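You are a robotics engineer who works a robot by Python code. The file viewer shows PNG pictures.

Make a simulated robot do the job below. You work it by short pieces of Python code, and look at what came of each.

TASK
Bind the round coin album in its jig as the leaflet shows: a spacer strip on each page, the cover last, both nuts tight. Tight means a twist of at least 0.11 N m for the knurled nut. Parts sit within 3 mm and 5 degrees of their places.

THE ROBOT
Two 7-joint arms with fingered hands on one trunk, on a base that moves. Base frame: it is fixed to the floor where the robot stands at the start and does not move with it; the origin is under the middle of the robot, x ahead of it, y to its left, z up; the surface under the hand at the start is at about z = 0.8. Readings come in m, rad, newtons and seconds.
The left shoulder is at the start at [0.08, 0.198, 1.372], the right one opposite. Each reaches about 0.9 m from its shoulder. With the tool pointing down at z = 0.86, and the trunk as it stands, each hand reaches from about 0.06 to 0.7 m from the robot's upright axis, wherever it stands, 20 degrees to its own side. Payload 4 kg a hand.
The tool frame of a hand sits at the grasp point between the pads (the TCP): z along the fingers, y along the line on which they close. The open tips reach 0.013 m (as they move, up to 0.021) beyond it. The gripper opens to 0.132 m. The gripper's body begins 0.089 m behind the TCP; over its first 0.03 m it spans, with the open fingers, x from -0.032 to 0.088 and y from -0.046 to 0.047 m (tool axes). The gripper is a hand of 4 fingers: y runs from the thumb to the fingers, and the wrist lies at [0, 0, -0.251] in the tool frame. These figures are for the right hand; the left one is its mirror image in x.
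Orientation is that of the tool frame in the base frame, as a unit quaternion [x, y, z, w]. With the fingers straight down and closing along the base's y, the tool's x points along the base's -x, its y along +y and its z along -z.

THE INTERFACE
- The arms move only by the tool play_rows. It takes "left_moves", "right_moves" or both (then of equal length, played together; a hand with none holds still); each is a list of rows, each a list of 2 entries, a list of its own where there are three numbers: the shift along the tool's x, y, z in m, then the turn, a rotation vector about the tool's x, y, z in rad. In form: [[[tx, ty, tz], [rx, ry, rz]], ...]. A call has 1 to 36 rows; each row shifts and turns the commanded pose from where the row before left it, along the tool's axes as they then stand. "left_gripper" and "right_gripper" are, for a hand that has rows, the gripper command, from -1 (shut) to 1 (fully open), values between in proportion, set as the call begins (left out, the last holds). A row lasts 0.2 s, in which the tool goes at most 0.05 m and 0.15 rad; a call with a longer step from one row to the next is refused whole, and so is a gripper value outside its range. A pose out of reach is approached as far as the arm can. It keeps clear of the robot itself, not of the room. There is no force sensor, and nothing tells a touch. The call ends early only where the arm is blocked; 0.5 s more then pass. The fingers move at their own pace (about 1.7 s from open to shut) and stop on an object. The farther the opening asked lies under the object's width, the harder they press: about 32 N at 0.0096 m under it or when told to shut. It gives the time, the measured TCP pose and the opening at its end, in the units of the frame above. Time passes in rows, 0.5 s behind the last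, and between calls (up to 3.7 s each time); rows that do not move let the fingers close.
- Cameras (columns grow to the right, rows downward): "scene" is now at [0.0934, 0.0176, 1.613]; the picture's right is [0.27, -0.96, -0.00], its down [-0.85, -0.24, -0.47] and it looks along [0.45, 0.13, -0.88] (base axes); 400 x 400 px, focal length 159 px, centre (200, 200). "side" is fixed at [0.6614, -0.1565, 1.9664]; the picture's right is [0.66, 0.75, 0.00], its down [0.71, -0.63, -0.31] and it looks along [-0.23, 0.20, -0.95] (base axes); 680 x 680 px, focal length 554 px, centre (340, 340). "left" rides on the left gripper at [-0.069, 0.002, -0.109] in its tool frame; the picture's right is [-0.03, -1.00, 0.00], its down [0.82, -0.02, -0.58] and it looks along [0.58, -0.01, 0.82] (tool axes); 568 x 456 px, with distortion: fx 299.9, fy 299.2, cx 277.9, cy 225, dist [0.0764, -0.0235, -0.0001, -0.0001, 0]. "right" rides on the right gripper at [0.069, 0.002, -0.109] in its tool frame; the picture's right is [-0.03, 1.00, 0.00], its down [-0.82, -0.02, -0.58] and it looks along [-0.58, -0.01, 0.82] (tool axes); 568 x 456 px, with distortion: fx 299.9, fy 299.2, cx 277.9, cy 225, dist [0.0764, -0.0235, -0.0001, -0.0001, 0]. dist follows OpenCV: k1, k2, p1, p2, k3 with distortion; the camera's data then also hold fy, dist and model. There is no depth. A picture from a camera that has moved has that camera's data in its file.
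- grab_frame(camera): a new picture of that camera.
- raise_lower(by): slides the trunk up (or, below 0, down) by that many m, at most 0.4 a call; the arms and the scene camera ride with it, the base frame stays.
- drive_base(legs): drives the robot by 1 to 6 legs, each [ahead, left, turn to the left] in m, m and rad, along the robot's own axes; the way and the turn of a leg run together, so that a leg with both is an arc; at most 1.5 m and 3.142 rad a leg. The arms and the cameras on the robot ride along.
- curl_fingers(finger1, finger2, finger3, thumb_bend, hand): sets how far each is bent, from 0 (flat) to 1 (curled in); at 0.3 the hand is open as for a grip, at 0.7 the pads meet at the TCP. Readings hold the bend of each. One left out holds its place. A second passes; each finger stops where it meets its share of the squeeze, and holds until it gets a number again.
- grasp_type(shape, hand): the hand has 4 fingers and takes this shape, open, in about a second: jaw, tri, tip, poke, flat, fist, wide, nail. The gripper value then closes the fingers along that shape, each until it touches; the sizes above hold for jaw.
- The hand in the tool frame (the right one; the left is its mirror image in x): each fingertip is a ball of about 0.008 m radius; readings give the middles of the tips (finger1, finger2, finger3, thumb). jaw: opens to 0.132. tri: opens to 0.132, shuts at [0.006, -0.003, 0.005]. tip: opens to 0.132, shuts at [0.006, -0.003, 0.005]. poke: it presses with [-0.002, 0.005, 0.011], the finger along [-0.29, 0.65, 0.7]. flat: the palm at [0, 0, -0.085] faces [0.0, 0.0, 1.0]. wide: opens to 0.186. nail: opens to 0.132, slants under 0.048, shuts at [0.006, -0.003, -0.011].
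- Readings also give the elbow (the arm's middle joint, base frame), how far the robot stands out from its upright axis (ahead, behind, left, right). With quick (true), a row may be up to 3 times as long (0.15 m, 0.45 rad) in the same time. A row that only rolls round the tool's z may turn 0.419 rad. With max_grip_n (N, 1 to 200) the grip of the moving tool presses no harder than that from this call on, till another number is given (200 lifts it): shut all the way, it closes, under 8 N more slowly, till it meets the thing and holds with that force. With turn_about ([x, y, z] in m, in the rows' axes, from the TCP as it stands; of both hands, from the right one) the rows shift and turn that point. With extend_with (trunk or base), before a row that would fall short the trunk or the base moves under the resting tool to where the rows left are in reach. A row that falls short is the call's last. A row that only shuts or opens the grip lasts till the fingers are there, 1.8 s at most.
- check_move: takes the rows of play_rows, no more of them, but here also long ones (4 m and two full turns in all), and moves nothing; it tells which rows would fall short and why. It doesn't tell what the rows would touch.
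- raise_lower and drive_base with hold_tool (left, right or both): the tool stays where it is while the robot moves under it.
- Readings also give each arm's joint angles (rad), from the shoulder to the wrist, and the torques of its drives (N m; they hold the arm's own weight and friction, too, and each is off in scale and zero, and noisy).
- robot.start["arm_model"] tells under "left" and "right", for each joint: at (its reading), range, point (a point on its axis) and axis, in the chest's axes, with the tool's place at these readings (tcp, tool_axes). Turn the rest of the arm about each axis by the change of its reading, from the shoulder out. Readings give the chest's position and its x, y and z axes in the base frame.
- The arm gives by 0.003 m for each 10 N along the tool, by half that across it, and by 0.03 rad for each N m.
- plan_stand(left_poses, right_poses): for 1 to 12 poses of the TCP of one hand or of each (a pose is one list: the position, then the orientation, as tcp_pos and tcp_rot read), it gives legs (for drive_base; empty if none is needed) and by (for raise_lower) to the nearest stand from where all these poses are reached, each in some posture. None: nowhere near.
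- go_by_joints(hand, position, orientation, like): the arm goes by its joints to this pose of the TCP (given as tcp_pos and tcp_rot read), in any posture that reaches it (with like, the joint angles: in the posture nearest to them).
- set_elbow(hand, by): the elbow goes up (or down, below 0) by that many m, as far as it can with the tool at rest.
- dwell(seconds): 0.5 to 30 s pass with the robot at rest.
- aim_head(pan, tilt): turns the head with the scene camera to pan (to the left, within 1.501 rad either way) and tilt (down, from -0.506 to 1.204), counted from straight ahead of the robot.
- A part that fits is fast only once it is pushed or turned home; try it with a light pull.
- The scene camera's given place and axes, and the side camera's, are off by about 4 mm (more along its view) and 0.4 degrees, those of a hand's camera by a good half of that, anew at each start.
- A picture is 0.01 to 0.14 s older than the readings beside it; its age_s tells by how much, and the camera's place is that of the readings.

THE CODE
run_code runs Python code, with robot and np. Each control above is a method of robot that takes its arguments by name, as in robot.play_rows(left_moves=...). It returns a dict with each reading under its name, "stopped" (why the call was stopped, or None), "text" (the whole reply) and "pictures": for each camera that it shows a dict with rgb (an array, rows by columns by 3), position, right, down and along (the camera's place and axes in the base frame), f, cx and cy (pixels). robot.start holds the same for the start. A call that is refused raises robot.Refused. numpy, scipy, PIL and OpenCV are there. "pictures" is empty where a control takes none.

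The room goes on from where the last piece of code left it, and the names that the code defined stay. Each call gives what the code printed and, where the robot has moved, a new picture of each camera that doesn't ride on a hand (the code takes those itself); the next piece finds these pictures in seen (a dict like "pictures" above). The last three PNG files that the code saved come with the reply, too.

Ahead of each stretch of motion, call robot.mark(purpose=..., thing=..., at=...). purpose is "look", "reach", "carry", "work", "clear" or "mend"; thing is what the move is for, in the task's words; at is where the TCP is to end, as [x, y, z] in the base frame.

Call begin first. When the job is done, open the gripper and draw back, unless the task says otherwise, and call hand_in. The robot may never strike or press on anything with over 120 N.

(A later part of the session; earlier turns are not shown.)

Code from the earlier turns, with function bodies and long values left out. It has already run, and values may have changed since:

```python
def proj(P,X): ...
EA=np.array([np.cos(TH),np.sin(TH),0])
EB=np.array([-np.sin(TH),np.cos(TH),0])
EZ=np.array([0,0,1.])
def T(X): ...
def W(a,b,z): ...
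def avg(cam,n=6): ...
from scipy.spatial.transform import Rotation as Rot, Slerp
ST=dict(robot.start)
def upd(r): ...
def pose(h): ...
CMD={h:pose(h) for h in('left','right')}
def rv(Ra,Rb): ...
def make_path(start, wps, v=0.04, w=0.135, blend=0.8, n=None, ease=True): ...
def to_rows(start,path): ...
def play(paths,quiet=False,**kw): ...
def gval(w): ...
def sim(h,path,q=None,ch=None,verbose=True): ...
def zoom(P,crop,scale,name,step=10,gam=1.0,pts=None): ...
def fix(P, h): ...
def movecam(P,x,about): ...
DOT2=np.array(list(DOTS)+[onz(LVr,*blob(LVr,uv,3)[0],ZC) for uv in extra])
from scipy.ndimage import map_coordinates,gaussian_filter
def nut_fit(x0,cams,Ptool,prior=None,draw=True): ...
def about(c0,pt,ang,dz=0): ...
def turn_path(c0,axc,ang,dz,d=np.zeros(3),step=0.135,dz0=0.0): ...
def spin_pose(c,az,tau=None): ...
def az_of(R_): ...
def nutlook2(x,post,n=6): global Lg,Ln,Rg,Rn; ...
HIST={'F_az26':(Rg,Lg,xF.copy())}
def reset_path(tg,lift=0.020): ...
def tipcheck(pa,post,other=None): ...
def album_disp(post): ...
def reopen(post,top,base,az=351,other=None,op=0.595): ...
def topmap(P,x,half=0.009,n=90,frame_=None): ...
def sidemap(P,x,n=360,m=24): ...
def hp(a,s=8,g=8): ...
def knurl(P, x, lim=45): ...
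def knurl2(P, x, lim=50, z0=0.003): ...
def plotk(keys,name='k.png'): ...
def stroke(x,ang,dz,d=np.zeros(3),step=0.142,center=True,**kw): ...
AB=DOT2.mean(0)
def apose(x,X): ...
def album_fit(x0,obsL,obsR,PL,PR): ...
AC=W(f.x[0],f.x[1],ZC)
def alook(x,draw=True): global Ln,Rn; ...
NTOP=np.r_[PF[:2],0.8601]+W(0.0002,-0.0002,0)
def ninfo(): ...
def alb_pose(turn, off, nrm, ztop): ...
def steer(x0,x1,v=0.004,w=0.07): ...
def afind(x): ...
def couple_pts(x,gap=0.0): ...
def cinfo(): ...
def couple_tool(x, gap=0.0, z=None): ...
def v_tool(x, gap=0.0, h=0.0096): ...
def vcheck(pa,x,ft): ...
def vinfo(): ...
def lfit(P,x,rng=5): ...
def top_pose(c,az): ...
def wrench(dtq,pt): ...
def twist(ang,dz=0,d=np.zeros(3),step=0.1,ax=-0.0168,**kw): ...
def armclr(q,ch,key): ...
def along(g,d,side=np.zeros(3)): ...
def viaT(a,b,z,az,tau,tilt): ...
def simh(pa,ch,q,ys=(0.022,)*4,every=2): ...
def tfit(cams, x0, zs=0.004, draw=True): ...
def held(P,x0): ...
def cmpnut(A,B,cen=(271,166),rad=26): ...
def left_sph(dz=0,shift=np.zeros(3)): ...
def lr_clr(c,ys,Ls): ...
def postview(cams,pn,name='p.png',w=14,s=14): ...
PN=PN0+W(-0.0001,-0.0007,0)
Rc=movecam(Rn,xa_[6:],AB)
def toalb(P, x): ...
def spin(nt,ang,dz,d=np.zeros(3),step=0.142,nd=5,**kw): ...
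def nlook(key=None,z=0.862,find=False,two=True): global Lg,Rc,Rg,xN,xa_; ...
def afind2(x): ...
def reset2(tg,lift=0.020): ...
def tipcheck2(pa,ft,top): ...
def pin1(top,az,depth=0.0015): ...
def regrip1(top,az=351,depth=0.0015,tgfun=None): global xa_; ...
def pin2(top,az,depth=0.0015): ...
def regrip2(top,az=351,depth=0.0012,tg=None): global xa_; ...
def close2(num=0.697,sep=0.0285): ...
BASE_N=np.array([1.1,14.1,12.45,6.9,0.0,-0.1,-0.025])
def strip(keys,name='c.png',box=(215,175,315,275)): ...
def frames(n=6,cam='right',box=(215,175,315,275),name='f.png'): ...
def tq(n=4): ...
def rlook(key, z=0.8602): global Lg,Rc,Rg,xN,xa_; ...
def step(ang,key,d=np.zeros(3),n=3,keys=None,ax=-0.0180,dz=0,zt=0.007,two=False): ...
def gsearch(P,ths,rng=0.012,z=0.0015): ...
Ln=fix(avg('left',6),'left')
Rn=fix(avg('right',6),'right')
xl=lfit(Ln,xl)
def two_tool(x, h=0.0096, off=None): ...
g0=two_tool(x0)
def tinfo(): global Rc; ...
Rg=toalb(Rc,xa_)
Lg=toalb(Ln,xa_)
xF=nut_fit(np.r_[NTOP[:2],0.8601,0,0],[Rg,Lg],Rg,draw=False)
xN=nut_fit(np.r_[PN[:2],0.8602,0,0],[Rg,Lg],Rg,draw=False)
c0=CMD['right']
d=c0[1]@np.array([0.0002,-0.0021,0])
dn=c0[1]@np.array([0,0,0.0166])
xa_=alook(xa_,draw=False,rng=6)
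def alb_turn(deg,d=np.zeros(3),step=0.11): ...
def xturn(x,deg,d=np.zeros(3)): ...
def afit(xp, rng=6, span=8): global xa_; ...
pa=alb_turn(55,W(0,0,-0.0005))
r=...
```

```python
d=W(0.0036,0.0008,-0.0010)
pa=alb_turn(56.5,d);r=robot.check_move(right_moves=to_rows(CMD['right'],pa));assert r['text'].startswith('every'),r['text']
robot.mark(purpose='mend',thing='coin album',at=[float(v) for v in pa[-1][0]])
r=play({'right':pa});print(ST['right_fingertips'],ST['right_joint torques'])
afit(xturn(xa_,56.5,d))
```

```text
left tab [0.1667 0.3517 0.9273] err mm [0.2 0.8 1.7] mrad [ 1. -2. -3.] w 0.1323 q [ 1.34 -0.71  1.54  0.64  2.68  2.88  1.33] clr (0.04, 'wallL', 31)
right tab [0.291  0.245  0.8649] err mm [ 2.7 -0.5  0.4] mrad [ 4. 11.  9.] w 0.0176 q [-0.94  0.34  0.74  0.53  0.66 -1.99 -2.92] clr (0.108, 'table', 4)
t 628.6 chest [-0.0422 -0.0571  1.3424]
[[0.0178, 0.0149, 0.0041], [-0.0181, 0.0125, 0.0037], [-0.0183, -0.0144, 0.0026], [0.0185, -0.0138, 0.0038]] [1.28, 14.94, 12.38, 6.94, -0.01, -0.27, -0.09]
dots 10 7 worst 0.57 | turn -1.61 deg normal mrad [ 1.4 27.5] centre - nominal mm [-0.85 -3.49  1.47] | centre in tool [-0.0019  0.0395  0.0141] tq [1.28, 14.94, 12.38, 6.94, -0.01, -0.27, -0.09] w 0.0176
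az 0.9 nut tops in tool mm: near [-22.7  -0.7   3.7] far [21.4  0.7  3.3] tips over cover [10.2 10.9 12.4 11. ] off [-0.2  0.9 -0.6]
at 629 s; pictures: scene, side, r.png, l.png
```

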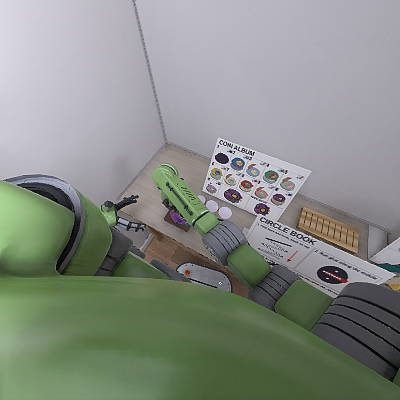

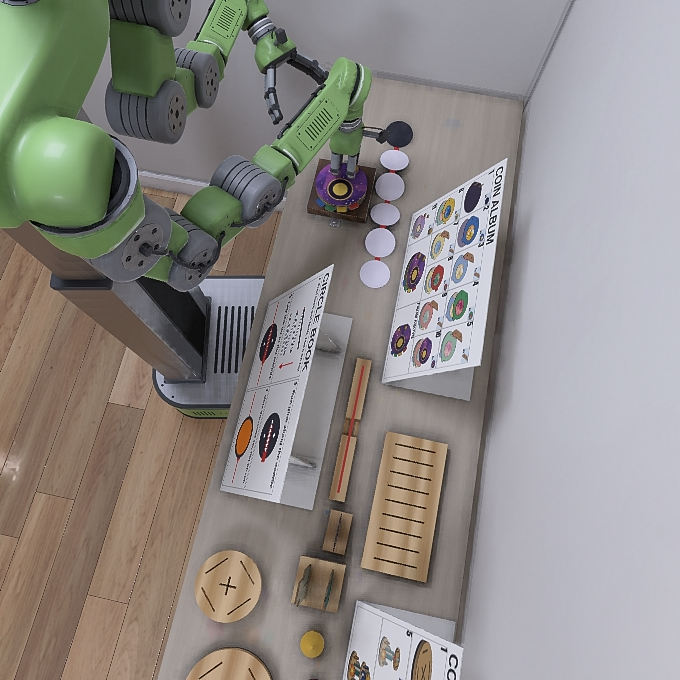

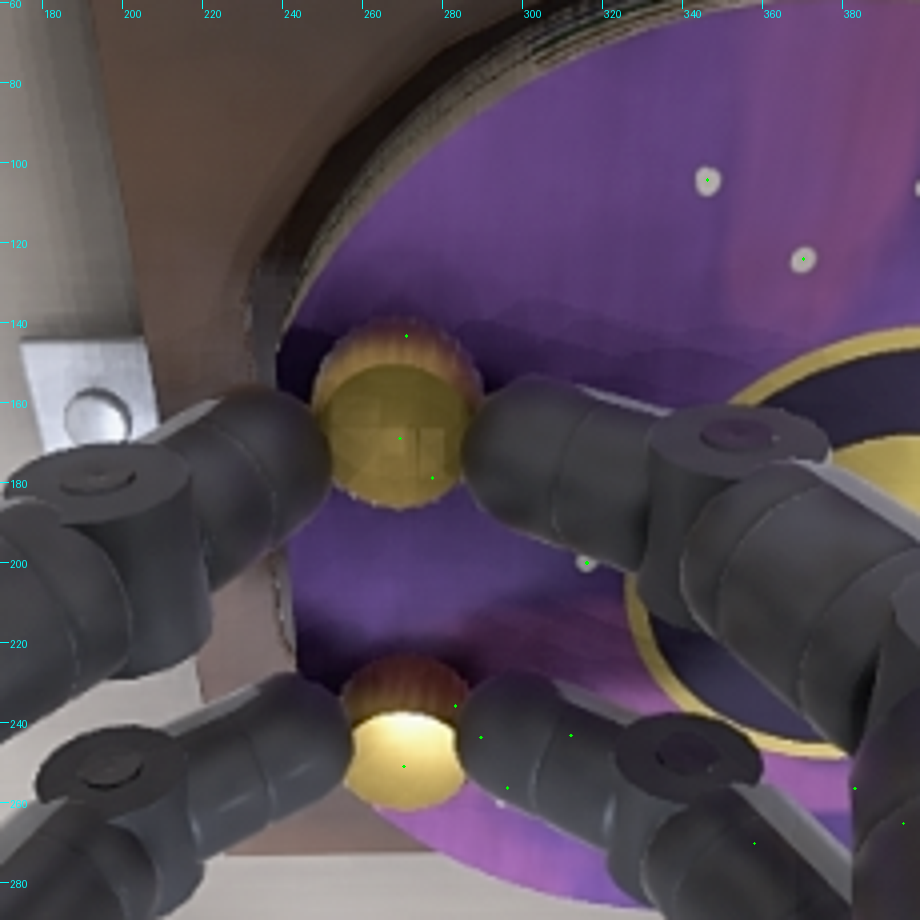

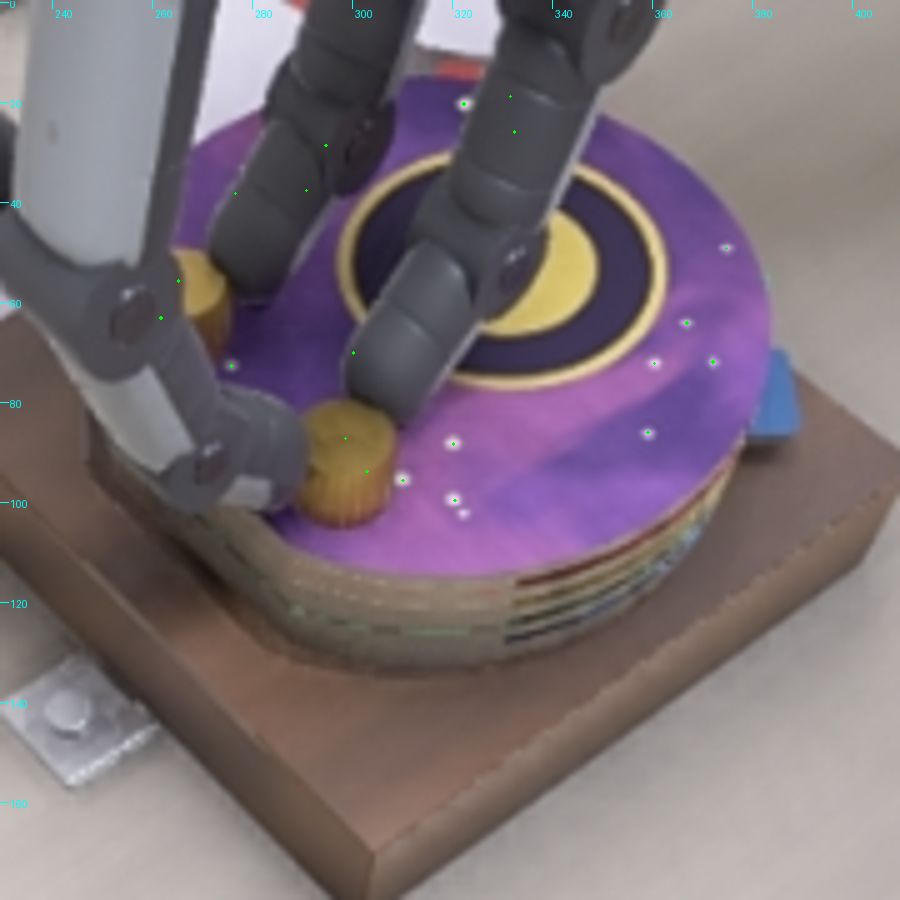

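```python
c0=CMD['right'];az=az_of(c0[1]);Rv=top_pose(np.zeros(3),az)[1];piv=c0[0]+c0[1]@np.array([0,0,0.005]);d=W(0.0006,0.0037,-0.0006)
rr_=rv(c0[1],Rv);pa=[]
for t in(0.3,0.7,1.0):
    R_=c0[1]@Rot.from_rotvec(rr_*t).as_matrix();pa.append((piv+d*t-R_@np.array([0,0,0.005]),R_))
print(az,rr_);r=robot.check_move(right_moves=to_rows(c0,pa));assert r['text'].startswith('every'),r['text']
robot.mark(purpose='mend',thing='coin album',at=[float(v) for v in pa[-1][0]])
r=play({'right':pa});print(ST['right_fingertips'],ST['right_joint torques'])
afit(alb_pose(-1,(0,0),(3,0),0.8605),span=4)
```

```text
1.4222547767129228 [0.0129 0.0165 0.0001]
left tab [0.1666 0.3517 0.9273] err mm [0.2 0.7 1.7] mrad [-1. -2. -2.] w 0.1323 q [ 1.34 -0.71  1.53  0.64  2.68  2.88  1.33] clr (0.041, 'wallL', 31)
right tab [0.2911 0.247  0.8634] err mm [ 2.3 -2.1 -0.5] mrad [ 8.  7. 10.] w 0.0177 q [-0.95  0.33  0.74  0.55  0.64 -1.97 -2.93] clr (0.108, 'table', 4)
t 629.4 chest [-0.0424 -0.0575  1.3425]
[[0.0178, 0.0149, 0.0041], [-0.0172, 0.0142, 0.0043], [-0.0183, -0.0144, 0.0026], [0.0185, -0.0138, 0.0038]] [0.98, 15.11, 12.16, 6.63, 0.0, 0.28, -0.06]
dots 9 7 worst 0.57 | turn -1.35 deg normal mrad [ 1.5 26.1] centre - nominal mm [-0.01 -1.67  0.67] | centre in tool [-0.002   0.04    0.0133] tq [0.98, 15.11, 12.16, 6.63, 0.0, 0.28, -0.06] w 0.0177
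az 0.6 nut tops in tool mm: near [-23.   -0.2   3.2] far [21.1  0.8  3.3] tips over cover [10.   9.7 12.2 11.1] off [ 0.3 -0.6 -0.9]
at 629 s; pictures: scene, side, r.png, l.png
```

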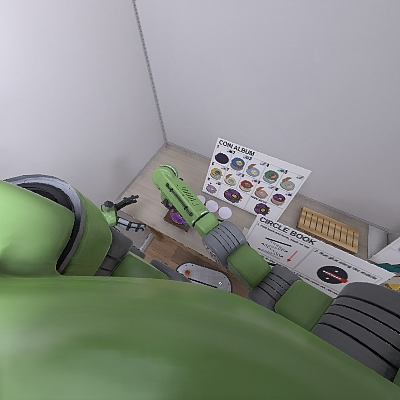

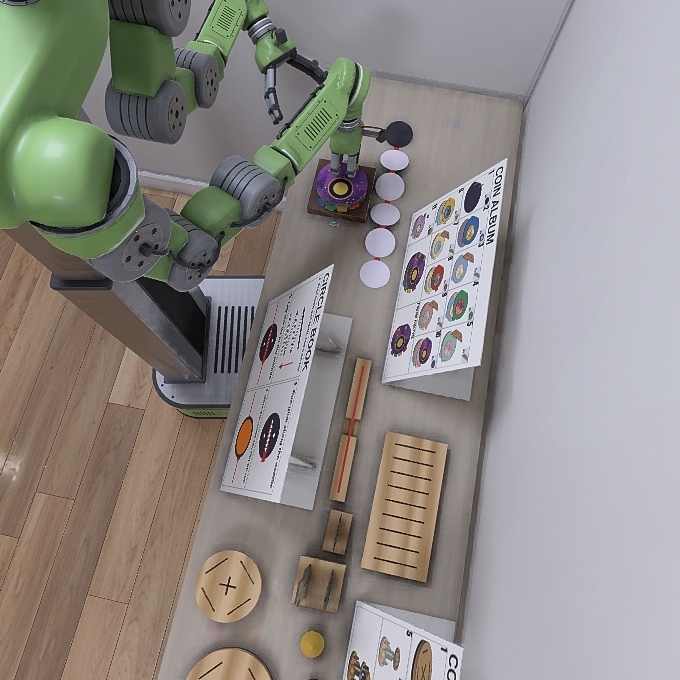

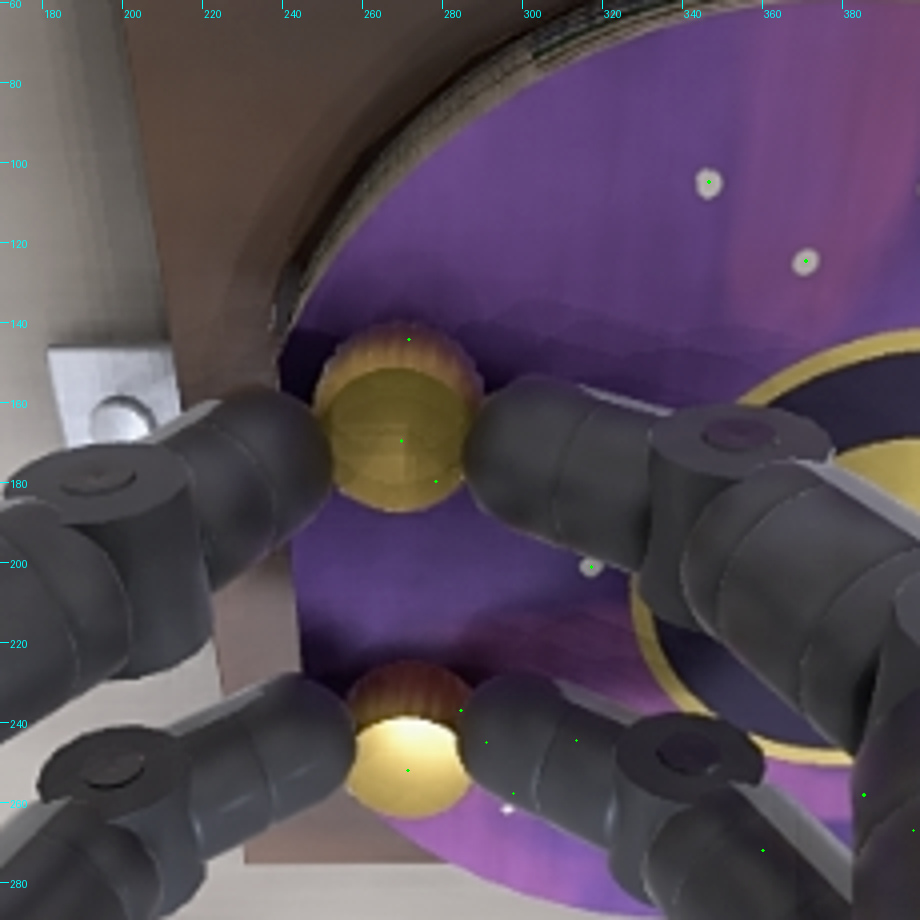

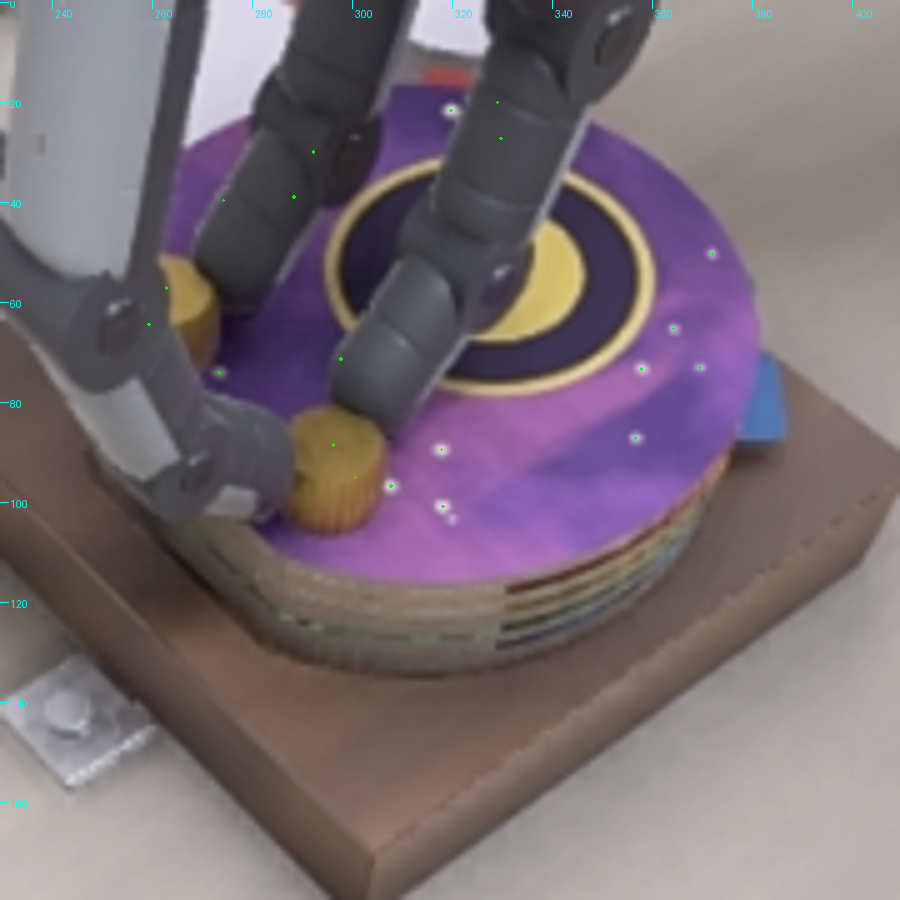

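```python
c0=CMD['right'];d=W(0.0,0.0025,0.0)
pa=[(c0[0]+d*t,c0[1]) for t in(0.6,1.0)]
robot.mark(purpose='mend',thing='coin album',at=[float(v) for v in pa[-1][0]])
r=play({'right':pa});print(ST['right_fingertips'],ST['right_joint torques'])
afit(alb_pose(-1,(0,0),(3,10),0.8600),span=4)
w_=wrench(np.array(ST['right_joint torques'])-BASE_N,pose('right')[0])
```

```text
left tab [0.1668 0.3517 0.9273] err mm [0.3 0.8 1.7] mrad [-1. -2. -2.] w 0.1323 q [ 1.34 -0.71  1.54  0.64  2.68  2.88  1.33] clr (0.041, 'wallL', 31)
right tab [0.291  0.2491 0.8631] err mm [ 2.1 -2.5 -0.8] mrad [ 4.  6. 10.] w 0.0172 q [-0.95  0.35  0.73  0.54  0.64 -1.96 -2.93] clr (0.107, 'table', 4)
t 630.0 chest [-0.0422 -0.0575  1.3424]
[[0.0178, 0.0149, 0.0041], [-0.0172, 0.0142, 0.0043], [-0.0183, -0.0144, 0.0026], [0.0185, -0.0138, 0.0038]] [0.46, 15.62, 12.86, 7.22, 0.02, 0.49, -0.03]
dots 8 7 worst 0.54 | turn -1.35 deg normal mrad [ 1.1 -1.3] centre - nominal mm [-0.63  1.4   0.33] | centre in tool [-0.0022  0.0402  0.0144] tq [0.46, 15.62, 12.86, 7.22, 0.02, 0.49, -0.03] w 0.0172
az 0.7 nut tops in tool mm: near [-23.1   0.2   3.3] far [20.9  1.3  3.5] tips over cover [10.5 10.1 12.  10.9] off [-0.2  0.1 -0.1]
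hand presses with (a,b,z) N [ 1.1  3.1 -1.3] twist cw -0.004 resid [-0.51  0.63 -0.04 -0.18 -0.04 -0.    0.  ]
at 630 s; pictures: scene, side, r.png, l.png
```

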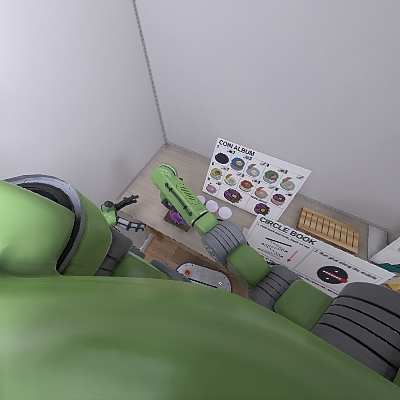

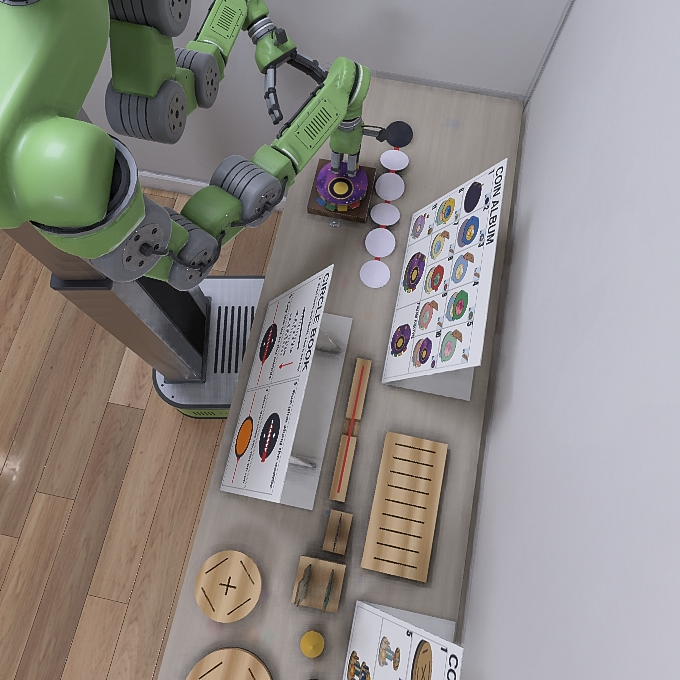

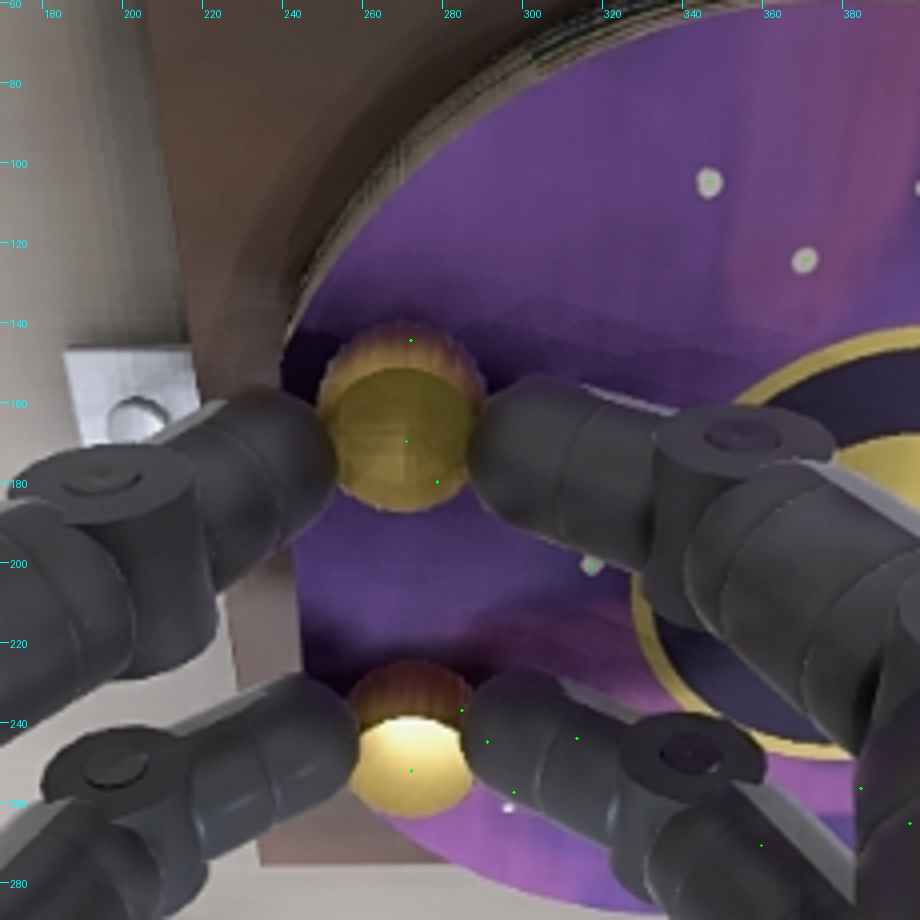

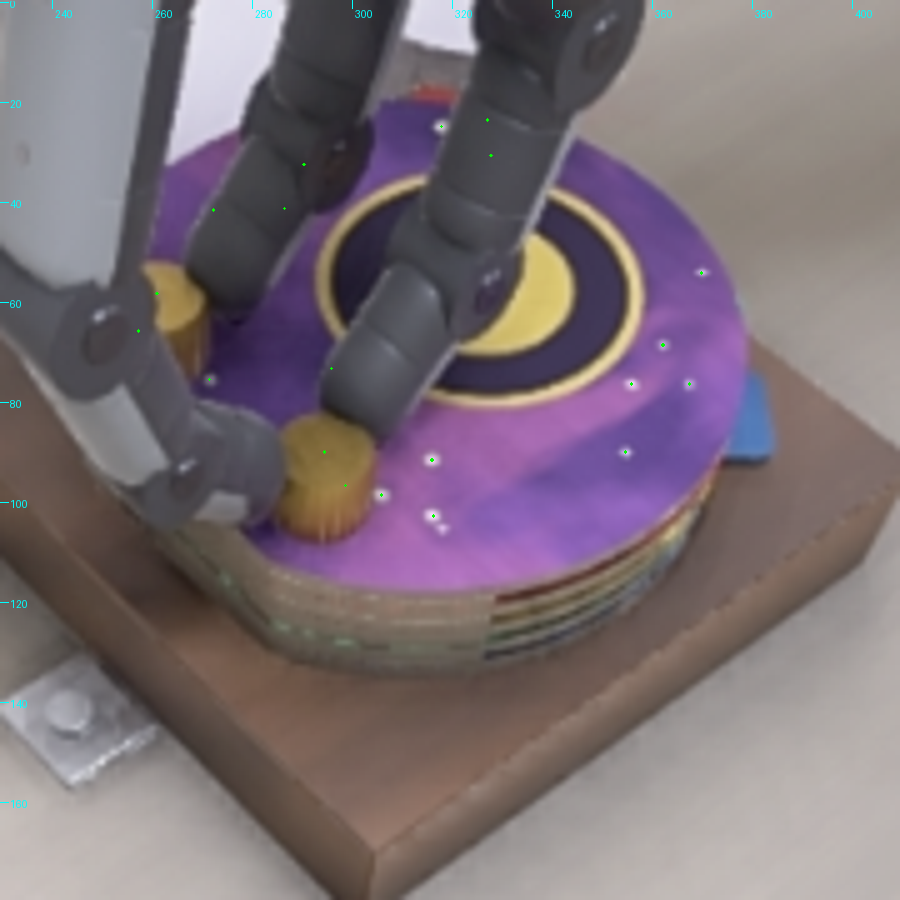

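```python
c0=CMD['right']
ntop=apose(xa_,np.r_[PN[:2],0.8600]);nt=(ntop-Rc['toolp'])@Rc['toolR']
# the nut's top in the frame of the commands, with the hand's present lag in b taken out
NC=c0[0]+c0[1]@nt+W(0.0,-0.0010,0)
Rv=top_pose(np.zeros(3),350)[1];hov=(NC-Rv@np.array([-0.0170,0,0.0215]),Rv)
pa=[(c0[0]+W(0,-0.001,0),c0[1]),(c0[0]+W(0,-0.001,0.0005),c0[1])]
pa+=make_path(pa[-1],[(pa[-1][0]+EZ*0.012,c0[1],0.008),(hov[0]+EZ*0.001,hov[1],0.008)],w=0.1,blend=0.3)
print(len(pa),T(hov[0]));r=robot.check_move(right_moves=to_rows(c0,pa));assert r['text'].startswith('every'),r['text']
robot.mark(purpose='reach',thing='second knurled nut',at=[float(v) for v in hov[0]-EZ*0.0085])
r=play({'right':pa},right_gripper=gval(0.030),max_grip_n=200)
r=upd(robot.curl_fingers(finger1=0.36,finger2=0.695,finger3=0.695,thumb_bend=0.39,hand='right'));print(ST['right_fingertips'],ST['right_bend'])
nlook('N_u0',z=0.8600,find=True);print(ST['right_joint torques'])
```

```text
7 [0.2825 0.2469 0.8821]
left tab [0.1667 0.3516 0.9273] err mm [0.3 0.7 1.7] mrad [ 1. -2. -3.] w 0.1323 q [ 1.34 -0.71  1.54  0.64  2.68  2.88  1.33] clr (0.04, 'wallL', 31)
right tab [0.282  0.2462 0.8822] err mm [-0.5 -0.6 -0.9] mrad [ 8.  8. 11.] w 0.0293 q [-0.96  0.29  0.84  0.54  0.67 -2.03 -2.68] clr (0.127, 'table', 4)
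t 631.7 chest [-0.0422 -0.0574  1.3424]
[[0.0176, 0.0628, 0.0059], [-0.0186, 0.0103, 0.0049], [-0.0184, -0.01, 0.0052], [0.0184, -0.0593, 0.0047]] [0.37, 0.68, 0.69, 0.41]
dots 12 14 worst 0.84 | turn -1.61 deg normal mrad [ 3.7 -0.2] centre - nominal mm [-0.39  0.85 -0.3 ] | centre in tool [0.0112 0.0352 0.0337] tq [1.3, 14.04, 12.54, 7.01, 0.03, -0.15, -0.02] w 0.1069
top [0.2653 0.2493 0.8601] tilt [-0.2 -0.5] n [(25, 17), (27, 20)] rms 0.26 in tool [-0.0168 -0.0001  0.0223] [ 0.005  0.003 -1.   ]
az 349.3 post moved [ 0.7  1.5 -0.2] real-CMD [-0.   0.6 -0.8] tips [[17.6, 62.8, 5.9], [-18.6, 10.3, 4.9], [-18.4, -10.0, 5.2], [18.4, -59.3, 4.7]]
[1.3, 14.04, 12.54, 7.01, 0.03, -0.15, -0.02]
at 633 s; pictures: scene, side, t.png, z.png
```

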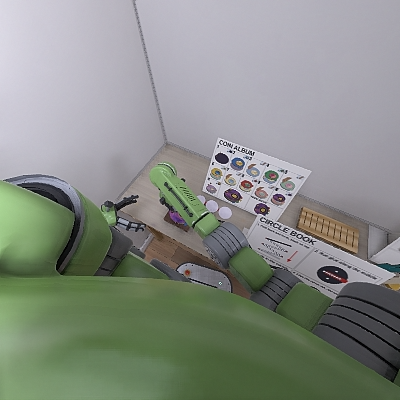

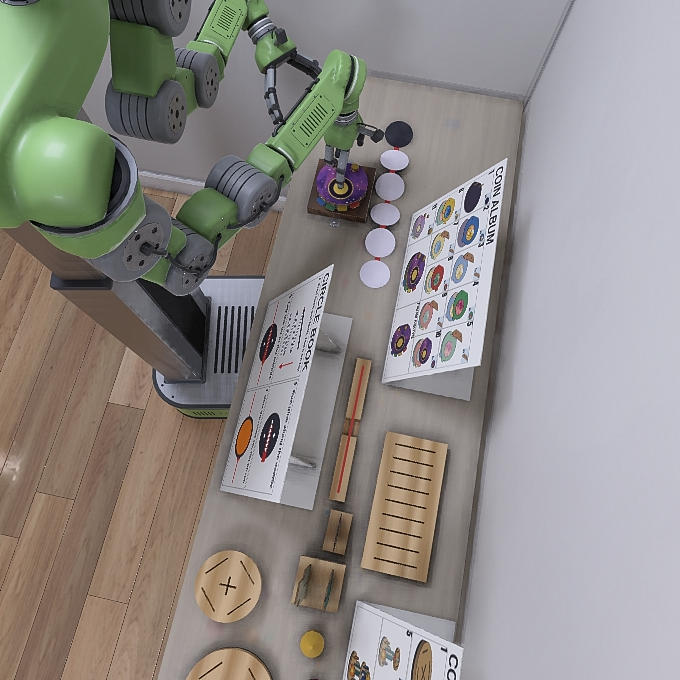

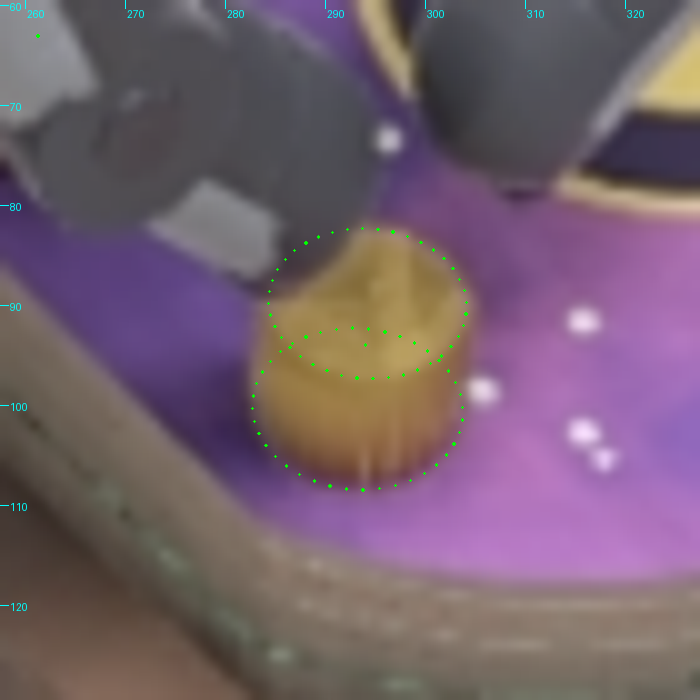

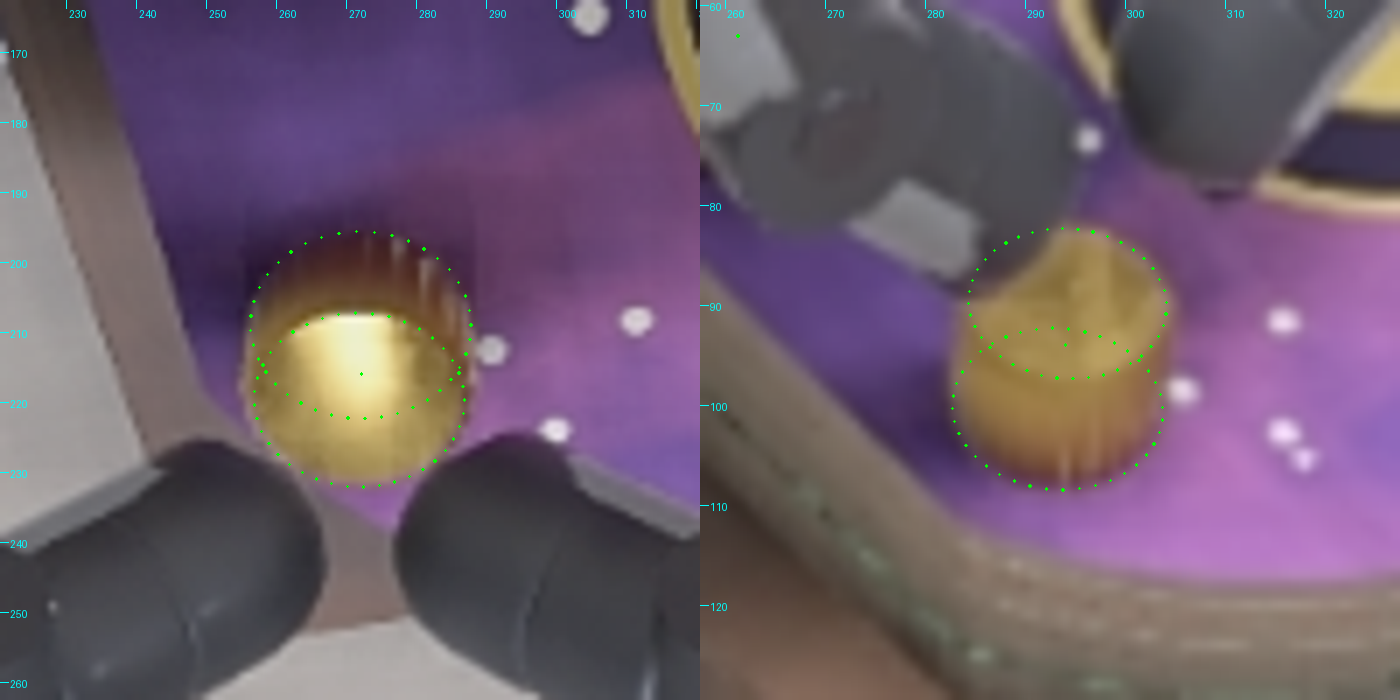

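```python
c0=CMD['right'];d=c0[1]@np.array([0.0005,-0.0002,0]);dn=-EZ*0.0088
pa=[(c0[0]+d*a+dn*b,c0[1]) for a,b in((0.7,0.35),(1,0.75),(1,1))]
robot.mark(purpose='reach',thing='second knurled nut',at=[float(v) for v in pa[-1][0]])
r=play({'right':pa})
nlook('N_u1',z=0.8600);print(ST['right_joint torques']);strip(['F_t0','N_u1','F_t1','F_t3'],box=(240,195,300,255))
```

```text
left tab [0.1666 0.3516 0.9274] err mm [0.1 0.7 1.8] mrad [-1. -2. -2.] w 0.1323 q [ 1.34 -0.71  1.54  0.64  2.68  2.88  1.33] clr (0.04, 'wallL', 31)
right tab [0.2844 0.2469 0.874 ] err mm [ 1.4 -0.1 -0.3] mrad [ 6.  8. 11.] w 0.1079 q [-0.96  0.29  0.82  0.53  0.66 -2.   -2.7 ] clr (0.118, 'table', 4)
t 633.8 chest [-0.0423 -0.0574  1.3425]
dots 13 13 worst 0.56 | turn -1.61 deg normal mrad [2.5 2.4] centre - nominal mm [-0.32  0.83 -0.34] | centre in tool [0.0111 0.0354 0.0252] tq [1.64, 13.44, 12.14, 6.85, -0.02, -0.11, -0.02] w 0.1079
top [0.2654 0.2494 0.8602] tilt [ 1.5 -2. ] n [(14, 17), (12, 19)] rms 0.26 in tool [-0.0168  0.      0.0139] [ 0.037  0.024 -0.999]
az 349.4 post moved [ 0.8  1.5 -0.4] real-CMD [-0.3  0.8 -0.5] tips [[18.3, 64.1, 5.2], [-17.9, 9.9, 5.7], [-17.6, -9.8, 5.2], [18.4, -59.3, 4.7]]
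[1.64, 13.44, 12.14, 6.85, -0.02, -0.11, -0.02]
at 634 s; pictures: scene, side, t.png, z.png, c.png
```

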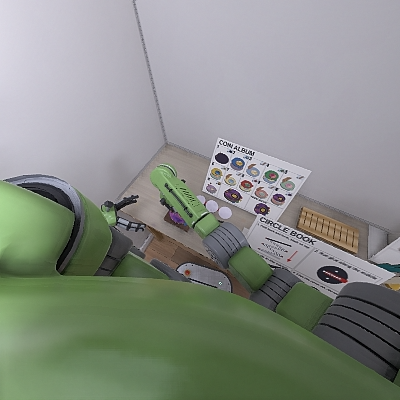

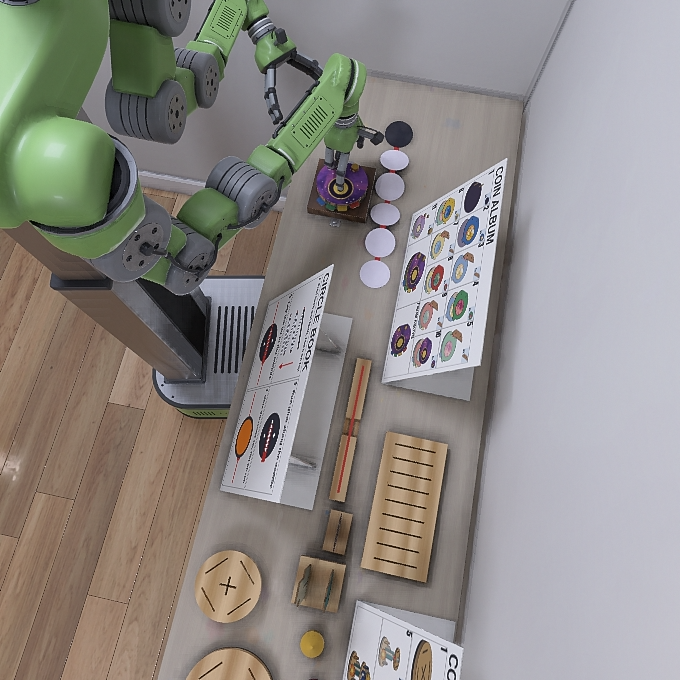

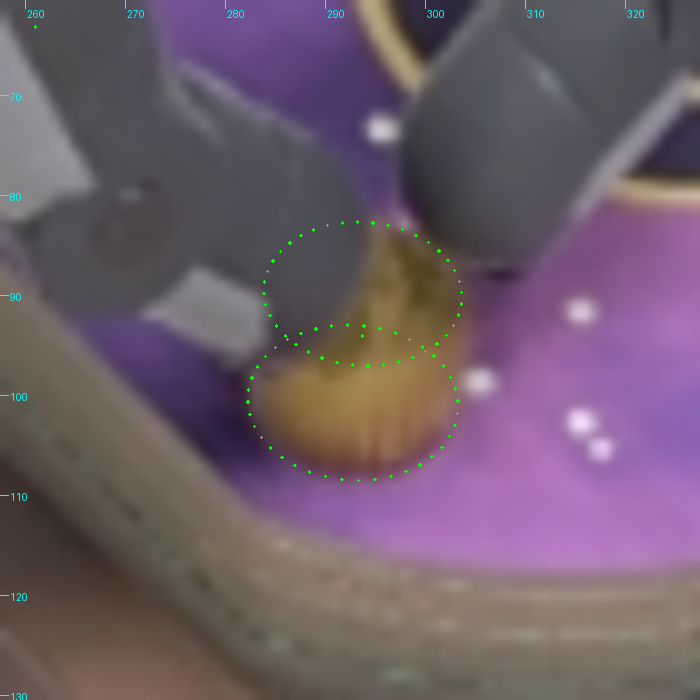

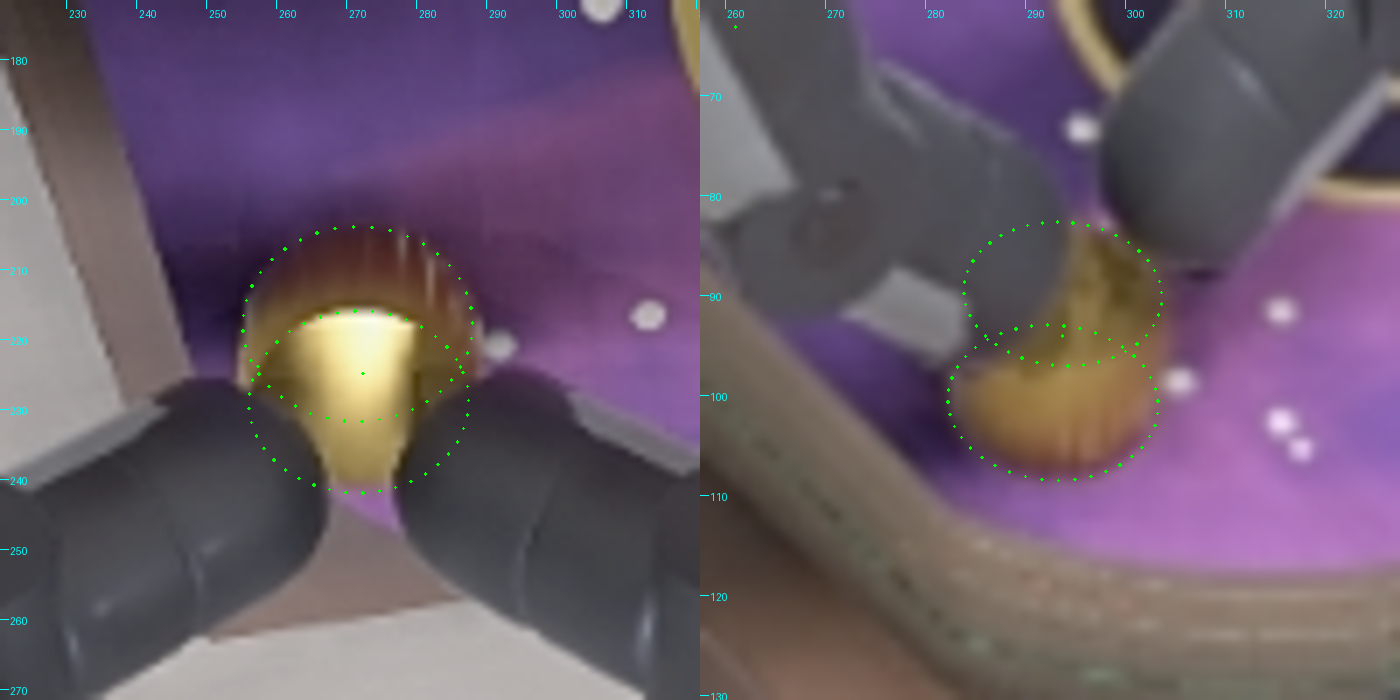

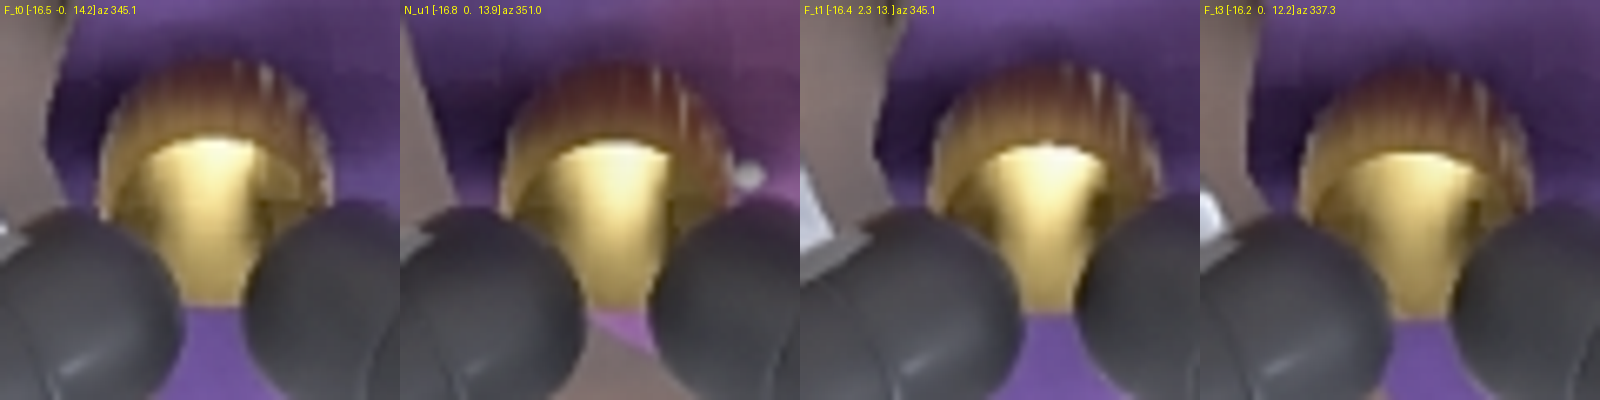

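```python
BASE_N=np.array([1.3,13.9,12.4,6.95,0.0,-0.13,-0.022])
C_N0=(CMD['right'][0].copy(),CMD['right'][1].copy())
def state(key,keys=None,n=1):
    m=tq(n);print('t',ST['time'],'tips',np.round(1000*np.array(ST['right_fingertips'][1:3]),1).tolist(),ST['right_bend'])
    p,R_=pose('right');w_=wrench(m-BASE_N,p+R_@np.array([-0.0175,0,0.013]));print('force in tool',np.round(w_[:3]@R_,1))
    nlook(key,z=0.8600)
    ks=[k for k in HIST if k.startswith('N_u')][-4:] if keys is None else keys
    plotk(ks);strip(ks,box=(240,195,300,255))
c0=CMD['right']
pa=[(c0[0]-EZ*z*1e-3,c0[1]) for z in(1.5,4,7.5,10)]
robot.mark(purpose='work',thing='second knurled nut',at=[float(v) for v in pa[-1][0]])
r=play({'right':pa})
state('N_u2')
```

```text
left tab [0.1665 0.3505 0.9265] err mm [ 0.1 -0.4  0.9] mrad [-0. -4.  0.] w 0.1323 q [ 1.34 -0.7   1.53  0.64  2.68  2.88  1.33] clr (0.042, 'wallL', 31)
right tab [0.2851 0.246  0.8719] err mm [ 2.1 -1.   7.6] mrad [12.  3.  5.] w 0.1079 q [-0.96  0.31  0.79  0.53  0.65 -1.98 -2.72] clr (0.115, 'table', 4)
t 635.1 chest [-0.0438 -0.0596  1.342 ]
tq mean [ 1.15  7.79  5.81  2.77 -0.31  0.87  0.07] J7 [0.07]
t 635.1 tips [[-18.1, 10.9, 5.3], [-18.2, -7.6, 4.1]] [0.36, 0.68, 0.71, 0.41]
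hand presses with (a,b,z) N [  2.4   5.5 -18.4] twist cw -0.000 resid [-0.23  0.6   0.13 -0.25 -0.02  0.    0.  ]
force in tool [ 1.3 -5.6 18.4]
dots 13 13 worst 0.53 | turn -2.09 deg normal mrad [-0.2  1.5] centre - nominal mm [-0.89 -0.68  0.51] | centre in tool [0.0107 0.0362 0.0227] tq [1.15, 7.79, 5.81, 2.77, -0.31, 0.87, 0.07] w 0.1079
top [0.2655 0.2495 0.8602] tilt [ 0.6 -0.2] n [(15, 14), (10, 19)] rms 0.27 in tool [-0.0167  0.0003  0.0117] [ 0.009 -0.01  -1.   ]
az 349.7 post moved [0.5 0.1 0.4] real-CMD [-0.5 -0.2  8.1] tips [[18.3, 64.1, 5.2], [-18.1, 10.9, 5.3], [-18.2, -7.6, 4.1], [18.4, -59.3, 4.7]]
at 635 s; pictures: scene, side, z.png, k.png, c.png
```

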